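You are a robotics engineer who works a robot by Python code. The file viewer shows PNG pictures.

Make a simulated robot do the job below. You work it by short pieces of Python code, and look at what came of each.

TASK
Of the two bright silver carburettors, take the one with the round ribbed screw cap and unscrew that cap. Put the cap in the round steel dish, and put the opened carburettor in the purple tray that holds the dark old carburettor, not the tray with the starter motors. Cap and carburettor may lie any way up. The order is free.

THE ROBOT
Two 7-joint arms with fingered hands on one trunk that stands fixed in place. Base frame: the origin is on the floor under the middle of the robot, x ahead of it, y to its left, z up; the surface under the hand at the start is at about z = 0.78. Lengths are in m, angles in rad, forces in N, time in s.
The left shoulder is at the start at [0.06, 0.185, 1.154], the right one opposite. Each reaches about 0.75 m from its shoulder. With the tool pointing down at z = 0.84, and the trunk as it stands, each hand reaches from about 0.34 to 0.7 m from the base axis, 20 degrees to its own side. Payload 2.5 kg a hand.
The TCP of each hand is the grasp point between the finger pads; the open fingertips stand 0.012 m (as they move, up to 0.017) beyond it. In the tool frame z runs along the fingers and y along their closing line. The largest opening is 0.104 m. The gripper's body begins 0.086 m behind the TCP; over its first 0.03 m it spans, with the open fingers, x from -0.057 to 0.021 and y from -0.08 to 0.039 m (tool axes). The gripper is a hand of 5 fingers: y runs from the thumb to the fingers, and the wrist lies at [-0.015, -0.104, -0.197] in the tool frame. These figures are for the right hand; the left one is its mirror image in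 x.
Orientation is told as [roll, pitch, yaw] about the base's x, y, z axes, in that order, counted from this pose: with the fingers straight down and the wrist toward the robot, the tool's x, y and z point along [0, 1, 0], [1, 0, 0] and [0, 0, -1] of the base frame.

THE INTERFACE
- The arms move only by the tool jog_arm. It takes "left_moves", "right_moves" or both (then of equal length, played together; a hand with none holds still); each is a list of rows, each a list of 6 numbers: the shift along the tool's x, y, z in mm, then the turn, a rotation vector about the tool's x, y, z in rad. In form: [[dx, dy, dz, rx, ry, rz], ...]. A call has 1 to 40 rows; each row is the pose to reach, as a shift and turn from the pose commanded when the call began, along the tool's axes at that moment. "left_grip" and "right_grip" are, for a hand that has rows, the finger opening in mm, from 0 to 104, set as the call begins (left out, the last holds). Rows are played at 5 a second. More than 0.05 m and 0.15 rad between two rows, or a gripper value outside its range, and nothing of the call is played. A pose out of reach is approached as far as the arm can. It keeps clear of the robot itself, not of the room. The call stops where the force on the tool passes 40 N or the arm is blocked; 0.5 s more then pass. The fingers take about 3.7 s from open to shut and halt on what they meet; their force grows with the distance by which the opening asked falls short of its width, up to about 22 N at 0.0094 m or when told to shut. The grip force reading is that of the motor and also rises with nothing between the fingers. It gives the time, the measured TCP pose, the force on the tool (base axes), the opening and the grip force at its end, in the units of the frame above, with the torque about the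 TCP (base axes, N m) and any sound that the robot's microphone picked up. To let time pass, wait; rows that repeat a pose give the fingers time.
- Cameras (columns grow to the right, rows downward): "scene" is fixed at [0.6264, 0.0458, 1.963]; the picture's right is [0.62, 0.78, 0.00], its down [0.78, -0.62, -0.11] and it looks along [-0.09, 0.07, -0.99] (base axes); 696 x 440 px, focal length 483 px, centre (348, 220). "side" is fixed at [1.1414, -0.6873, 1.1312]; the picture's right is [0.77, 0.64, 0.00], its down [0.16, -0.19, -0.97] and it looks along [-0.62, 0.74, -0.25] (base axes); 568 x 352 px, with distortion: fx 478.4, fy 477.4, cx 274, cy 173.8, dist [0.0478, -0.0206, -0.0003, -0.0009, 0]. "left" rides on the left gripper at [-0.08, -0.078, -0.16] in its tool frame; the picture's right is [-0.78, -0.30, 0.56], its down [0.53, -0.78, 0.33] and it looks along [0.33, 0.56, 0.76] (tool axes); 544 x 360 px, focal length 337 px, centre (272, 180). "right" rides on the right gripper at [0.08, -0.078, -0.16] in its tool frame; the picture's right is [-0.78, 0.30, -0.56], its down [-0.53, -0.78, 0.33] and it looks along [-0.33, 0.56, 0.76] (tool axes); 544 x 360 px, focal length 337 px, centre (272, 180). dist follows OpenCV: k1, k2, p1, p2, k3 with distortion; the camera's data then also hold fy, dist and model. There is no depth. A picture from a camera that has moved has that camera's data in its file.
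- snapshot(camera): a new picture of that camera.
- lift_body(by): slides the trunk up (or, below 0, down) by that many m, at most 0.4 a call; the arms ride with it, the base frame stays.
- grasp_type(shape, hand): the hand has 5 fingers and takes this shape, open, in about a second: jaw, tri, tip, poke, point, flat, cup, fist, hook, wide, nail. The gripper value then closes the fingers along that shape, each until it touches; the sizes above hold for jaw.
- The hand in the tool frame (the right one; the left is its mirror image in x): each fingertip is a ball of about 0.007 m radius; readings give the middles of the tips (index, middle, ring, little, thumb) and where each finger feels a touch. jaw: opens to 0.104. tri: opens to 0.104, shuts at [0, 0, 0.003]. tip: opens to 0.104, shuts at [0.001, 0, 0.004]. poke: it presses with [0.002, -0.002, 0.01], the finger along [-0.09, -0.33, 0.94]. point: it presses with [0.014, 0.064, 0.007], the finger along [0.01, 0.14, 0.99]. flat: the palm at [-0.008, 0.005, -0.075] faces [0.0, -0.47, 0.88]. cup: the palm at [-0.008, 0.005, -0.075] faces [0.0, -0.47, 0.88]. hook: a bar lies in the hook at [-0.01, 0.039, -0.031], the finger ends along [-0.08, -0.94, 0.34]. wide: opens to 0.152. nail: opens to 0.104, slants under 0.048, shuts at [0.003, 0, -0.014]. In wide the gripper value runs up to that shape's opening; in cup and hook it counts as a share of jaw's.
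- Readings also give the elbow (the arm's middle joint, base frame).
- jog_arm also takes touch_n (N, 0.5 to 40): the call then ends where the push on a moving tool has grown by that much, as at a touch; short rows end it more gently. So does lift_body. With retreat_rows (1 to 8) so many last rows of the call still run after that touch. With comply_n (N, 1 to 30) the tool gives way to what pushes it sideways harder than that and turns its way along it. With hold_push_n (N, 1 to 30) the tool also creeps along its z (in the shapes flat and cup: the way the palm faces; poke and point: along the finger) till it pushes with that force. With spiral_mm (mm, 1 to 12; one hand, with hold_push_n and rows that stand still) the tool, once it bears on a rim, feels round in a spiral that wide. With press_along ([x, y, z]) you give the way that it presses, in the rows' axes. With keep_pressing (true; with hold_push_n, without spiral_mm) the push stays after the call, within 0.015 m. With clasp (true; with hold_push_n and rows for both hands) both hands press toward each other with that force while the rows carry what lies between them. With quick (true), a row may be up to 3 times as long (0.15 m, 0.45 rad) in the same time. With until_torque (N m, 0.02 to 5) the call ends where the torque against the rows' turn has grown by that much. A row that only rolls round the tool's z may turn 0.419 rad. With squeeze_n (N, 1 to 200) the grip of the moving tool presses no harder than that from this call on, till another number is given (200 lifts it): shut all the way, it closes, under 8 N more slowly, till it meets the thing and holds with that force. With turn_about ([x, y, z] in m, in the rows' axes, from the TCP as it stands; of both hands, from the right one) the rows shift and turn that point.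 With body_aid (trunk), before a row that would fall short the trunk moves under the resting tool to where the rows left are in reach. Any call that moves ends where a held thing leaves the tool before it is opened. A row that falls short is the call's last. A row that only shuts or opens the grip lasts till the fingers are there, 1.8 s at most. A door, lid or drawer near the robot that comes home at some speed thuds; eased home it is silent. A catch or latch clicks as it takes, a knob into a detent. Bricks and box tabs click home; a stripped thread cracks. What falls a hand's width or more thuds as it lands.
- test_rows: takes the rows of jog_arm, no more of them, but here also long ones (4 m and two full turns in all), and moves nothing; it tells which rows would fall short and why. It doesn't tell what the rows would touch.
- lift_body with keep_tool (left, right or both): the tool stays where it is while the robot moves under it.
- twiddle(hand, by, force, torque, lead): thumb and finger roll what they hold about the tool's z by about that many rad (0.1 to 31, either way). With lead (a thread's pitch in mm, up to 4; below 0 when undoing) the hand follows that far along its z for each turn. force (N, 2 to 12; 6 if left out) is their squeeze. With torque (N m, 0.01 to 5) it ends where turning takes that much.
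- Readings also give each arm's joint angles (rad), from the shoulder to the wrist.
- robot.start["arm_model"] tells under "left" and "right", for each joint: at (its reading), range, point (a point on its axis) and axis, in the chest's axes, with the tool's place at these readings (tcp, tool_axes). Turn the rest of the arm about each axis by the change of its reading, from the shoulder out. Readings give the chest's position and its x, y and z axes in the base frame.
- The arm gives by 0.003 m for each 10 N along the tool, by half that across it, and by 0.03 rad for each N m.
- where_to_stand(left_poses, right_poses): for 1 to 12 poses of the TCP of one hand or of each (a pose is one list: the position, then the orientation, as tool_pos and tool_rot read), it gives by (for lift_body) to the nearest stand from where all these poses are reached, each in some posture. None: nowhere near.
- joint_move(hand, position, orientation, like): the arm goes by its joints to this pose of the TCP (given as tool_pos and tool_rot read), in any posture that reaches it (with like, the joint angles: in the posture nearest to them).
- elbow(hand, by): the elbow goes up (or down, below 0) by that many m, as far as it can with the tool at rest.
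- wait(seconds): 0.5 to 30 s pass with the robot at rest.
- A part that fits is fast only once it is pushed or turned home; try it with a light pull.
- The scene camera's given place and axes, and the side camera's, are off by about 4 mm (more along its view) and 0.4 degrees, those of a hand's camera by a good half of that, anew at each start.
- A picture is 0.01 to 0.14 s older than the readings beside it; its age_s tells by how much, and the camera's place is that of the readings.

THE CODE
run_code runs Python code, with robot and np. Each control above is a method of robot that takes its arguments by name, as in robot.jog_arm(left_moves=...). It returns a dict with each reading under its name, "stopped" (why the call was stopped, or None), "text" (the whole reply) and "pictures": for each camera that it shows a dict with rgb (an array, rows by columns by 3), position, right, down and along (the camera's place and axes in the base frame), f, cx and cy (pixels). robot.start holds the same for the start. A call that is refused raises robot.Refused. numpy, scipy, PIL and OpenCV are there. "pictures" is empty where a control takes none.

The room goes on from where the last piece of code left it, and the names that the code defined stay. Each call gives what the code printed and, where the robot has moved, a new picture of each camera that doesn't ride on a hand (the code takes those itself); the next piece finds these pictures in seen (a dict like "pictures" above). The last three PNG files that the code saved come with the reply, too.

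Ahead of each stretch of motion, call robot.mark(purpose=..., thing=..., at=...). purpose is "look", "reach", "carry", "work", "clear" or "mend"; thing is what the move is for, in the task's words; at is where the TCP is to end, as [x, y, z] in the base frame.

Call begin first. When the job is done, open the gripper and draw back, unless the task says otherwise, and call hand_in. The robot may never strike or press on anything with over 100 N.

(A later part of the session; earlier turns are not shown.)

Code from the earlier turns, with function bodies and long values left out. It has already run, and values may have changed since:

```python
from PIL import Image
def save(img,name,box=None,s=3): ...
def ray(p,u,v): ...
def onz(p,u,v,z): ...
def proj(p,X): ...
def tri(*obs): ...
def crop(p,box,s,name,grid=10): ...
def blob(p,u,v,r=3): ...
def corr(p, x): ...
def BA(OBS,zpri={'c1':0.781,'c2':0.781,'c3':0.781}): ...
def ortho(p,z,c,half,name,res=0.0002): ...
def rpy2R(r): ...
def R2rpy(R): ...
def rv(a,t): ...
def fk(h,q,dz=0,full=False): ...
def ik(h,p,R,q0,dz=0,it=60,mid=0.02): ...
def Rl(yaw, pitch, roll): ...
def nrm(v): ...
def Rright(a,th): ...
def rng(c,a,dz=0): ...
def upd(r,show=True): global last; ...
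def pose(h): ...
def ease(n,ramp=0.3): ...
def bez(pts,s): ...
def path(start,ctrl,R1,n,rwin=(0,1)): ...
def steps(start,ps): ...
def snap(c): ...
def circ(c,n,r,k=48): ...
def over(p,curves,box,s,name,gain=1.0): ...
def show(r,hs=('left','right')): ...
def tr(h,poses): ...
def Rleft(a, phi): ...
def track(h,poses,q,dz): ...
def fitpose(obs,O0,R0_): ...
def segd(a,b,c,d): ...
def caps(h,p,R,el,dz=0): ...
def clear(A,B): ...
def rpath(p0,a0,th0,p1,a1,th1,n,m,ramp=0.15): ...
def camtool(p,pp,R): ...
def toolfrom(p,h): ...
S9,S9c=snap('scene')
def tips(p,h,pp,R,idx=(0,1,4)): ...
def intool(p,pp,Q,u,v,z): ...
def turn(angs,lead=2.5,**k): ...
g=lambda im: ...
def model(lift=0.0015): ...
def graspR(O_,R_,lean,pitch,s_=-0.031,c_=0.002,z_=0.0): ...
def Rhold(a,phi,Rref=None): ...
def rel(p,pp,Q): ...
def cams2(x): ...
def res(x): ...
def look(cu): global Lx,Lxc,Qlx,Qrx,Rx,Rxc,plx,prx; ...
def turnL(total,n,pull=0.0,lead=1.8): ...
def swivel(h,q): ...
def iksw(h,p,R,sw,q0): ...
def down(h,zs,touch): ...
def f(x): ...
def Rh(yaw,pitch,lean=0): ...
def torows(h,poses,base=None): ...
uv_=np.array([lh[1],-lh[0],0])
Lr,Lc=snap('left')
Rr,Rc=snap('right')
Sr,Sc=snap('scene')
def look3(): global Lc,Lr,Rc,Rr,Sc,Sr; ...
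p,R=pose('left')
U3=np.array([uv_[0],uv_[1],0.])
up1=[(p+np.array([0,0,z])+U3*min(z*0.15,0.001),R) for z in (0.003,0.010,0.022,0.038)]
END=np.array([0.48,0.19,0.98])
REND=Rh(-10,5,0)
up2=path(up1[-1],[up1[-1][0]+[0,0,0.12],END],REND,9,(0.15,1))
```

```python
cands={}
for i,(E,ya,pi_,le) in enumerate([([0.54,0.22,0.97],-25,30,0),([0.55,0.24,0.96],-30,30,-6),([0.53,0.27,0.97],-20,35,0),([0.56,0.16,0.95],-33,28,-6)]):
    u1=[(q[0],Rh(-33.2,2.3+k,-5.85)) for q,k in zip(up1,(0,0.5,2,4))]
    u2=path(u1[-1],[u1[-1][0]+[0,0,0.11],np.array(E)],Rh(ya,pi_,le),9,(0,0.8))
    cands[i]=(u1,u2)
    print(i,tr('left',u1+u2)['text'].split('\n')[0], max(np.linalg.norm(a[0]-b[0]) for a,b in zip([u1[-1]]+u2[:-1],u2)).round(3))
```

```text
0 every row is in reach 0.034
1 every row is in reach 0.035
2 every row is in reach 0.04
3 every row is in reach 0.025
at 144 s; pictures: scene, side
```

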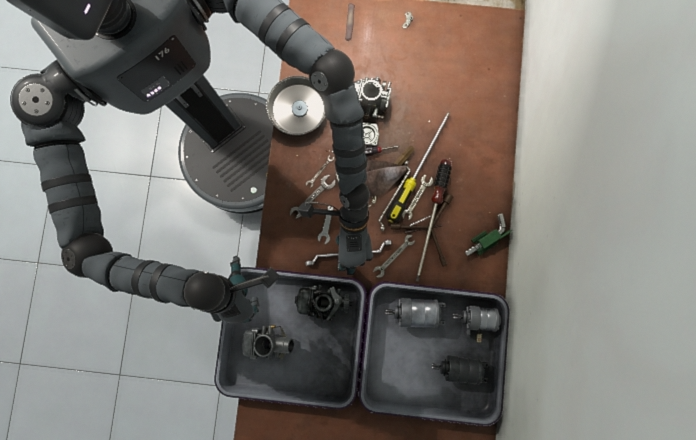

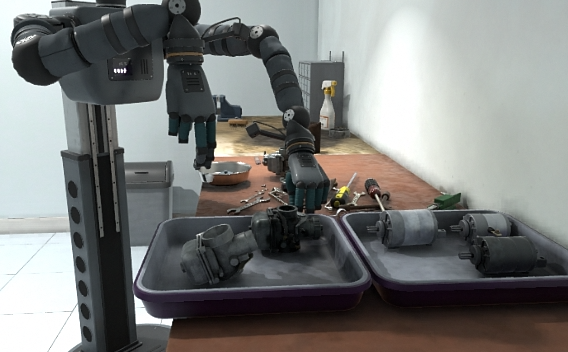

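```python
u1,u2=cands[2]
robot.mark(purpose='clear',thing='long ring spanner',at=[float(x) for x in u2[-1][0]])
r=show(robot.jog_arm(left_moves=torows('left',u1)),['left'])
if r['stopped'] is None:
    r=show(robot.jog_arm(left_moves=torows('left',u2),left_grip=86),['left'])
SZ,SZc=snap('scene'); DZ,DZc=snap('side')
crop(dict(rgb=g(SZ['rgb'])),(280,130,460,300),6,'S.png');
crop(dict(rgb=g(S9['rgb'])),(280,130,460,300),6,'S0.png');
```

```text
t: 145.7
left_tool_pos: [0.5798, 0.0569, 0.831]
left_tool_rot: [-0.109, -0.105, -0.582]
left_ft_force: [-1.5, -0.1, 0.0]
left_ft_torque: [-0.01, -0.01, 0.0]
left_width: 0.0167
left_finger_force: 0.2
left_fingertips: [[-0.0094, 0.0153, 0.0041], [0.0084, 0.0149, 0.0038], [0.0246, -0.0075, -0.0555], [0.0374, -0.0082, -0.0621], [0.0001, -0.016, 0.0021]]
left_joint angles: [1.731, 0.298, -2.519, 1.222, -0.22, 0.096, 2.463]
left_elbow: [0.3206, 0.2551, 1.177]
left joints allow a turn about the tool's z of: [0.698, 0.0]
chest position: [0.0051, -0.0002, 1.1543]
t: 148.5
left_tool_pos: [0.5314, 0.269, 0.9699]
left_tool_rot: [0.005, -0.61, -0.357]
left_ft_force: [0.1, -0.1, 0.3]
left_ft_torque: [0.01, -0.01, -0.03]
left_width: 0.0872
left_finger_force: 0.0
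left_fingertips: [[-0.0096, 0.0504, 0.004], [0.0078, 0.0502, 0.0036], [0.0246, -0.0075, -0.0555], [0.0374, -0.0082, -0.0621], [0.0, -0.0509, 0.0031]]
left_joint angles: [1.855, 1.391, -2.197, 1.895, -0.265, -0.143, 1.813]
left_elbow: [0.1254, 0.4484, 1.1613]
left joints allow a turn about the tool's z of: [5.236, -2.443]
chest position: [0.0049, 0.0009, 1.1543]
at 149 s; pictures: scene, side, S.png, S0.png
```

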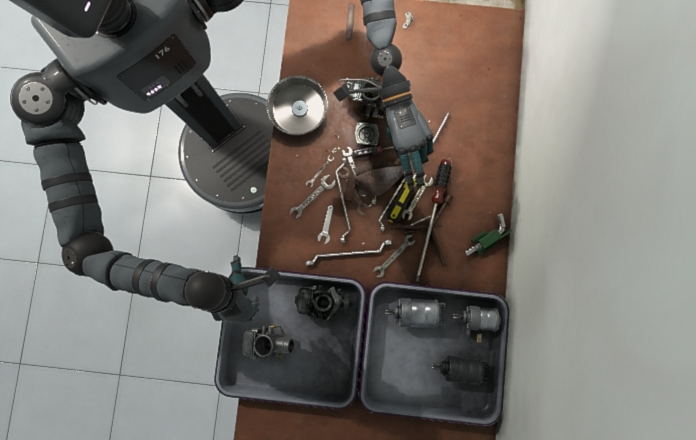

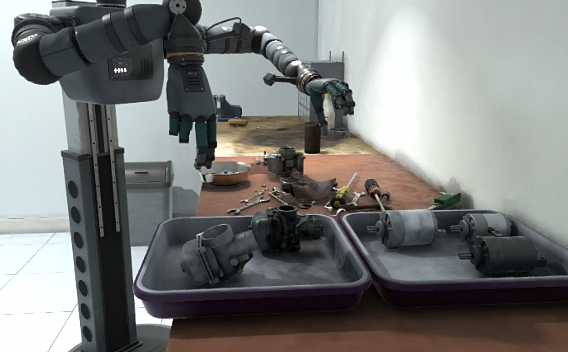

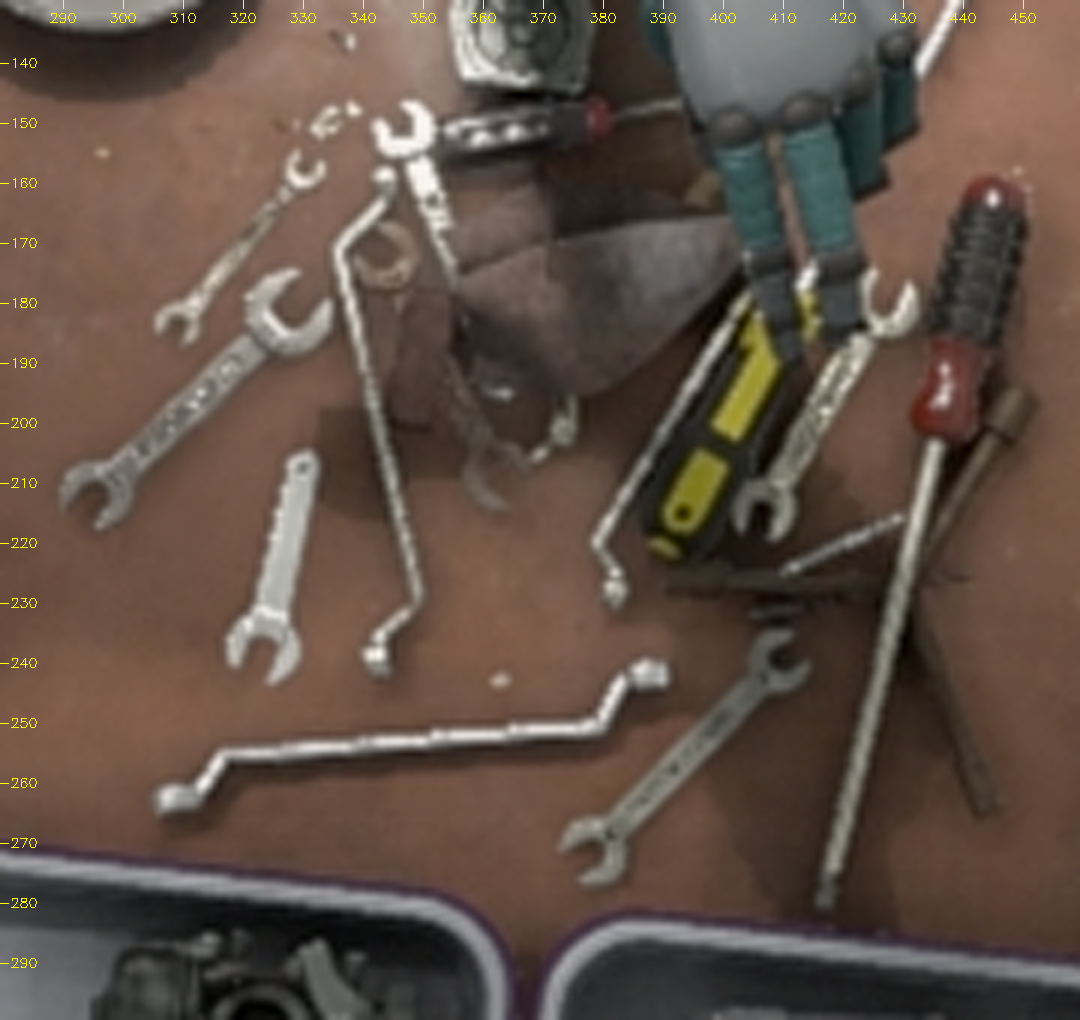

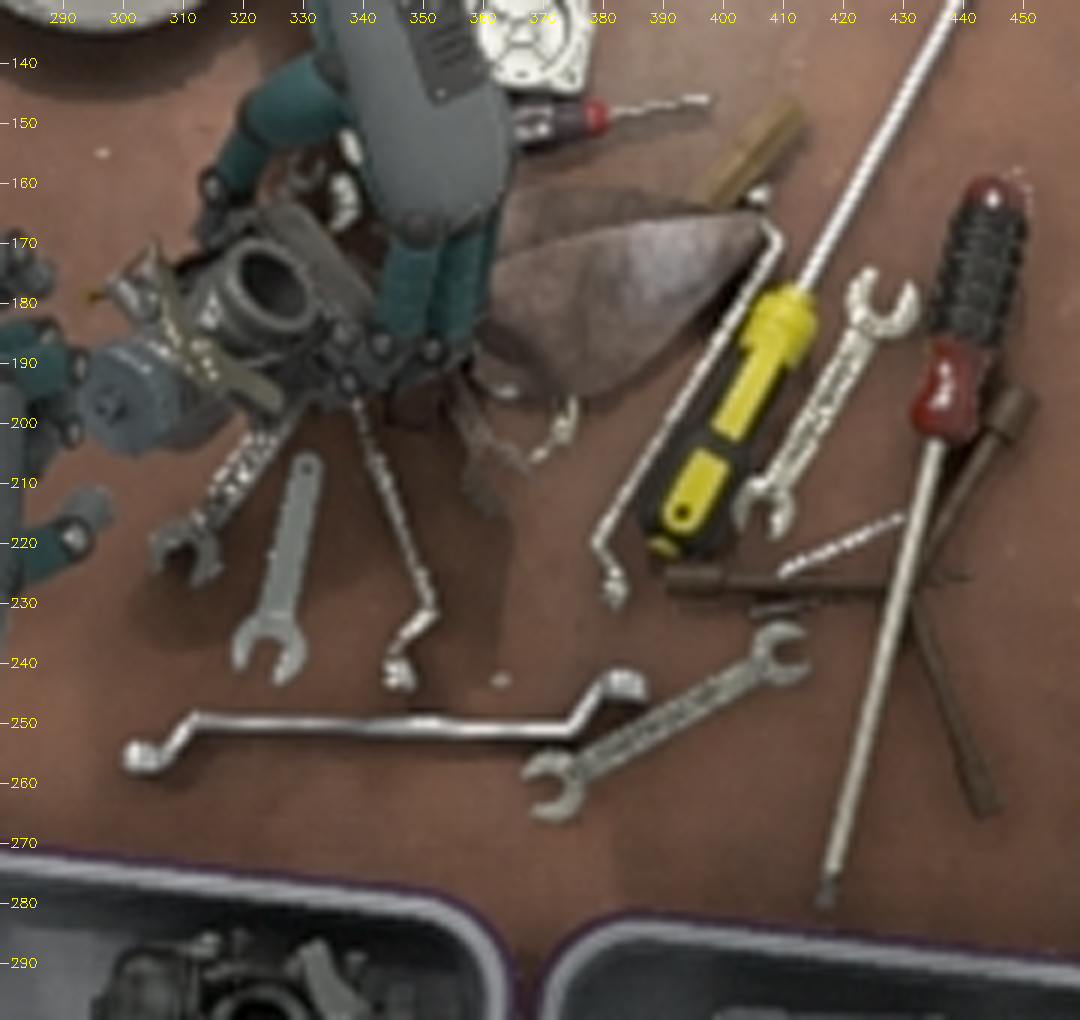

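```python
S_start=robot.start['pictures']['scene']; D_start=robot.start['pictures']['side']
a=crop(dict(rgb=g(S_start['rgb'])),(260,60,420,290),5,'a.png'); b=crop(dict(rgb=g(SZ['rgb'])),(260,60,420,290),5,'b.png')
c=crop(dict(rgb=g(D_start['rgb'])),(190,135,400,235),6,'a.png'); d=crop(dict(rgb=g(DZ['rgb'])),(190,135,400,235),6,'b.png')
LZ,LZc=snap('left'); RZ,RZc=snap('right')
Image.fromarray(np.hstack([a,b])).save('cmpS.png'); Image.fromarray(np.vstack([c,d])).save('cmpD.png')
save(np.vstack([g(LZ['rgb']),g(RZ['rgb'])]),'hands.png',s=2)
```

```text
at 149 s; pictures: cmpS.png, cmpD.png, hands.png
```

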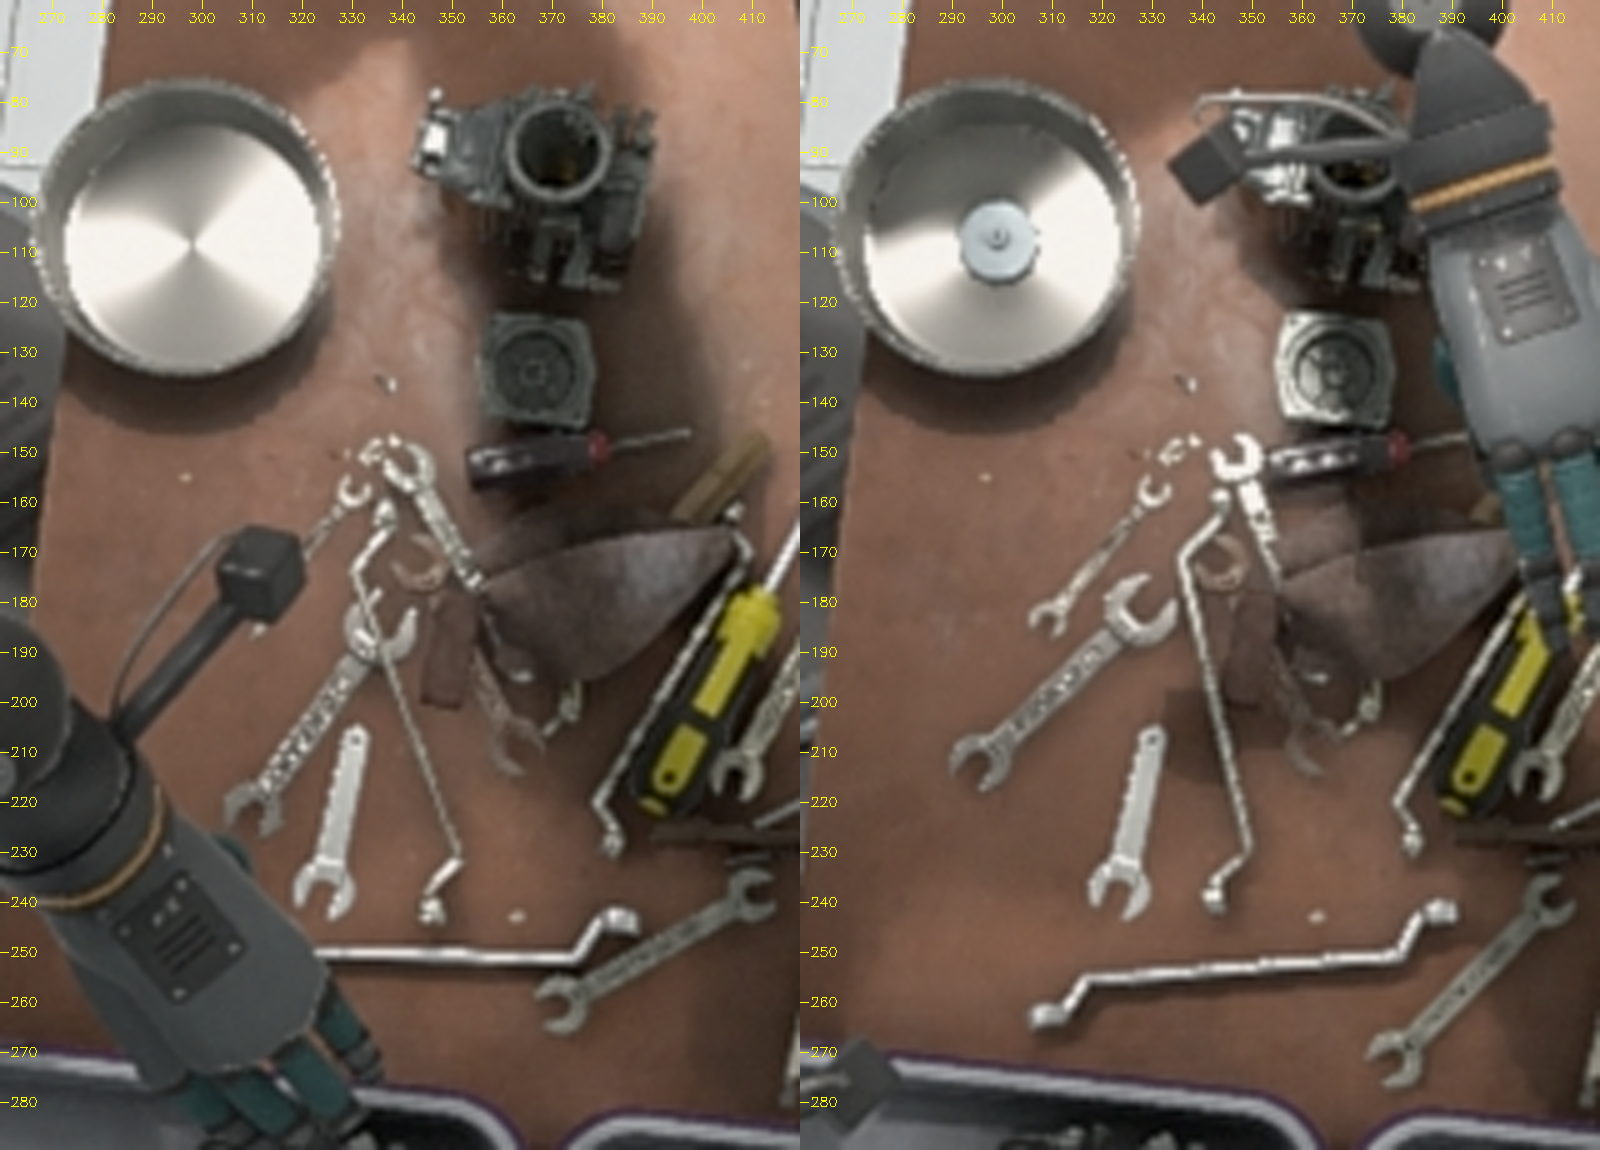

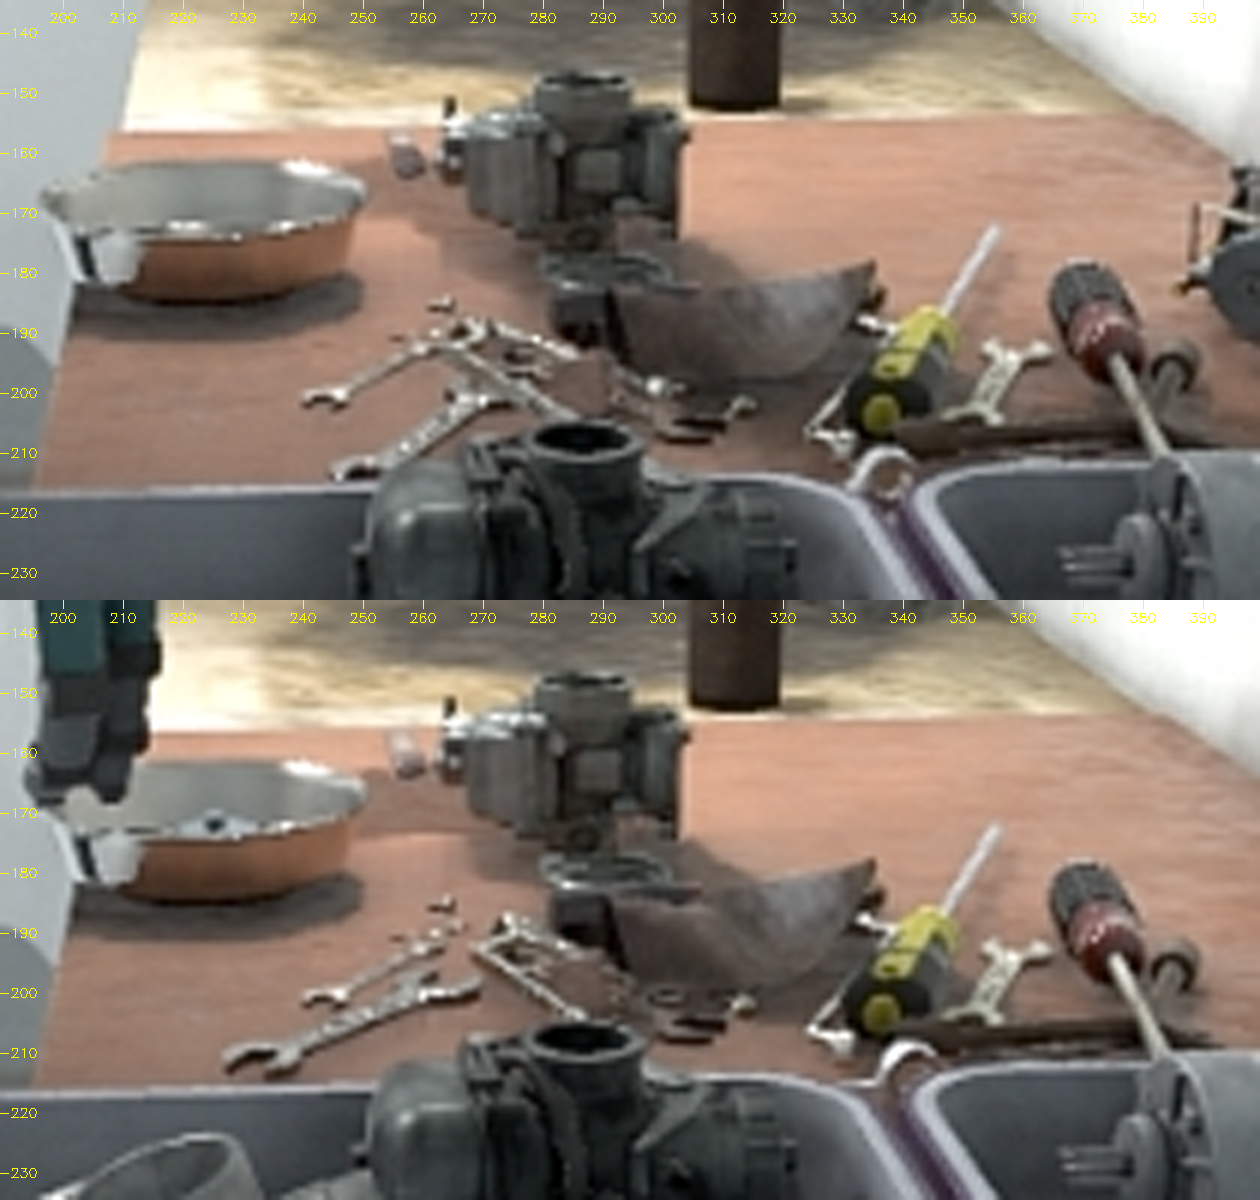

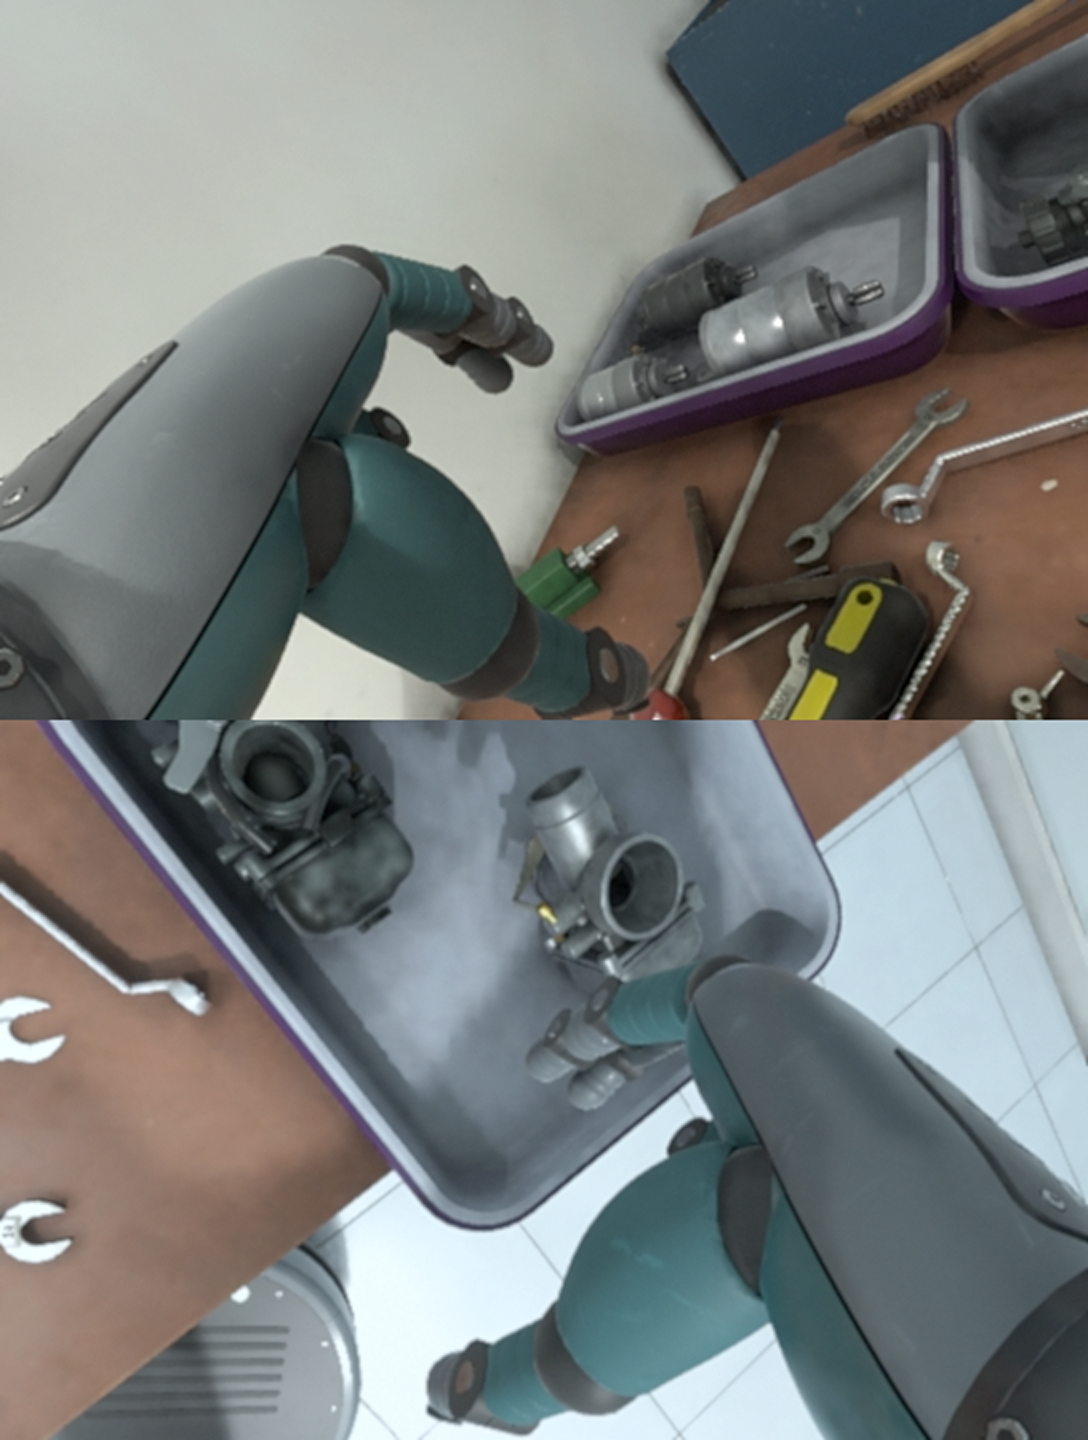

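```python
items={'long ring':[(303.3,255.8),(383.5,244),(308.5,263),(387.5,242)],
 '17/16 open':[(310.5,221),(335.5,185),(296,211.5),(327,181.5)],
 '12 open':[(371.5,260.5),(409.5,239),(378.5,271),(409,240)],
 'small ring':[(336.8,162),(346,241.5),(343.8,159),(342.3,238.5)],
 'open under sheet':[(341,153),(355,176),(347,151),(355.5,175.5)]}
for k,v in items.items():
    a,b,c,d=[onz(SZc,*q,0.785)[:2] for q in v]
    an=np.degrees(np.arctan2(*(d-c)[::-1])-np.arctan2(*(b-a)[::-1]))
    print(k,'middle %.1f cm, ends %.1f / %.1f cm, turn %.0f deg'%(100*np.linalg.norm((c+d-a-b)/2),100*np.linalg.norm(c-a),100*np.linalg.norm(d-b),an))
a=crop(dict(rgb=g(S_start['rgb'])),(200,200,530,440),3,'a.png',20); b=crop(dict(rgb=g(SZ['rgb'])),(200,200,530,440),3,'b.png',20)
```

```text
long ring middle 1.3 cm, ends 2.2 / 1.1 cm, turn 7 deg
17/16 open middle 3.3 cm, ends 4.3 / 2.3 cm, turn -11 deg
12 open middle 1.6 cm, ends 3.0 / 0.3 cm, turn 16 deg
small ring middle 0.9 cm, ends 1.9 / 1.2 cm, turn -8 deg
open under sheet middle 0.9 cm, ends 1.6 / 0.2 cm, turn -12 deg
at 149 s; pictures: a.png, b.png
```

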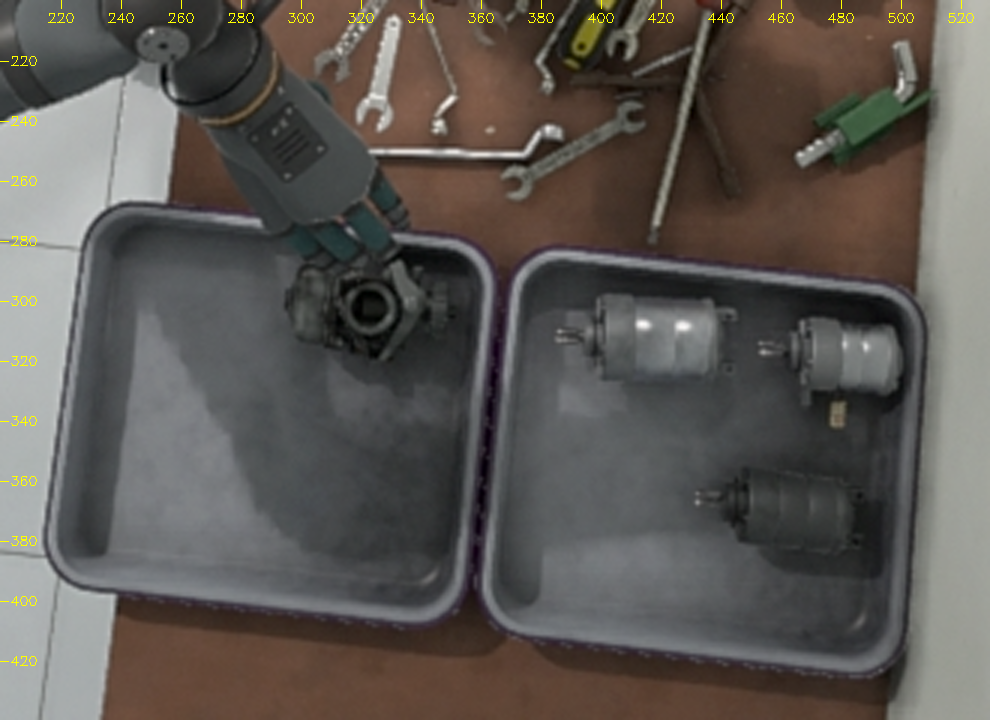

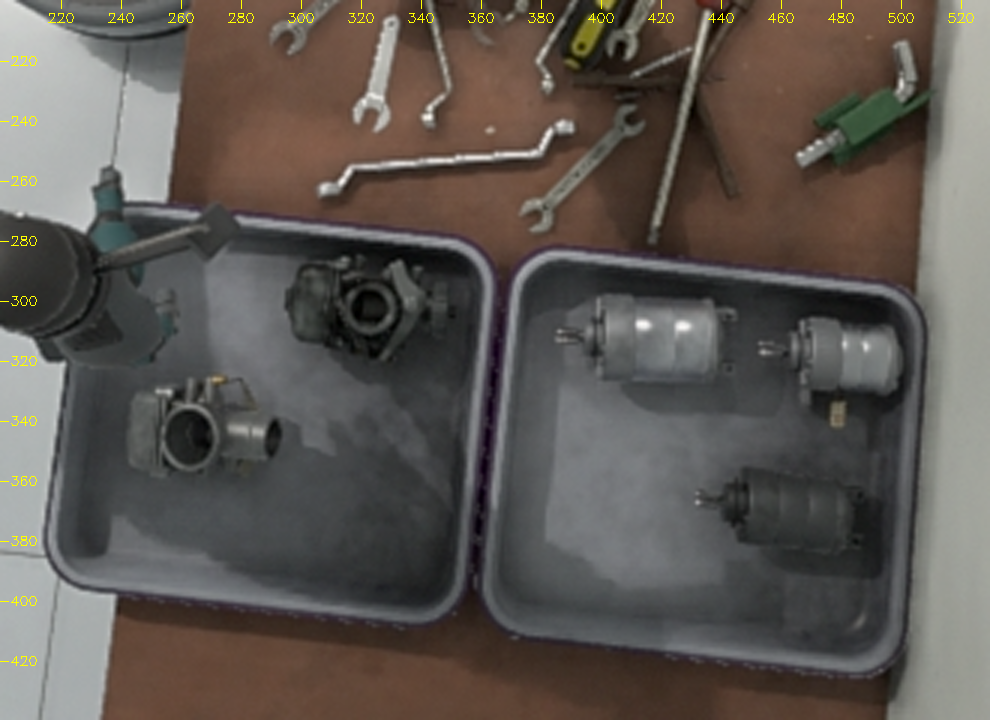

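Request:
hand_in()

```text
Handed in.
```

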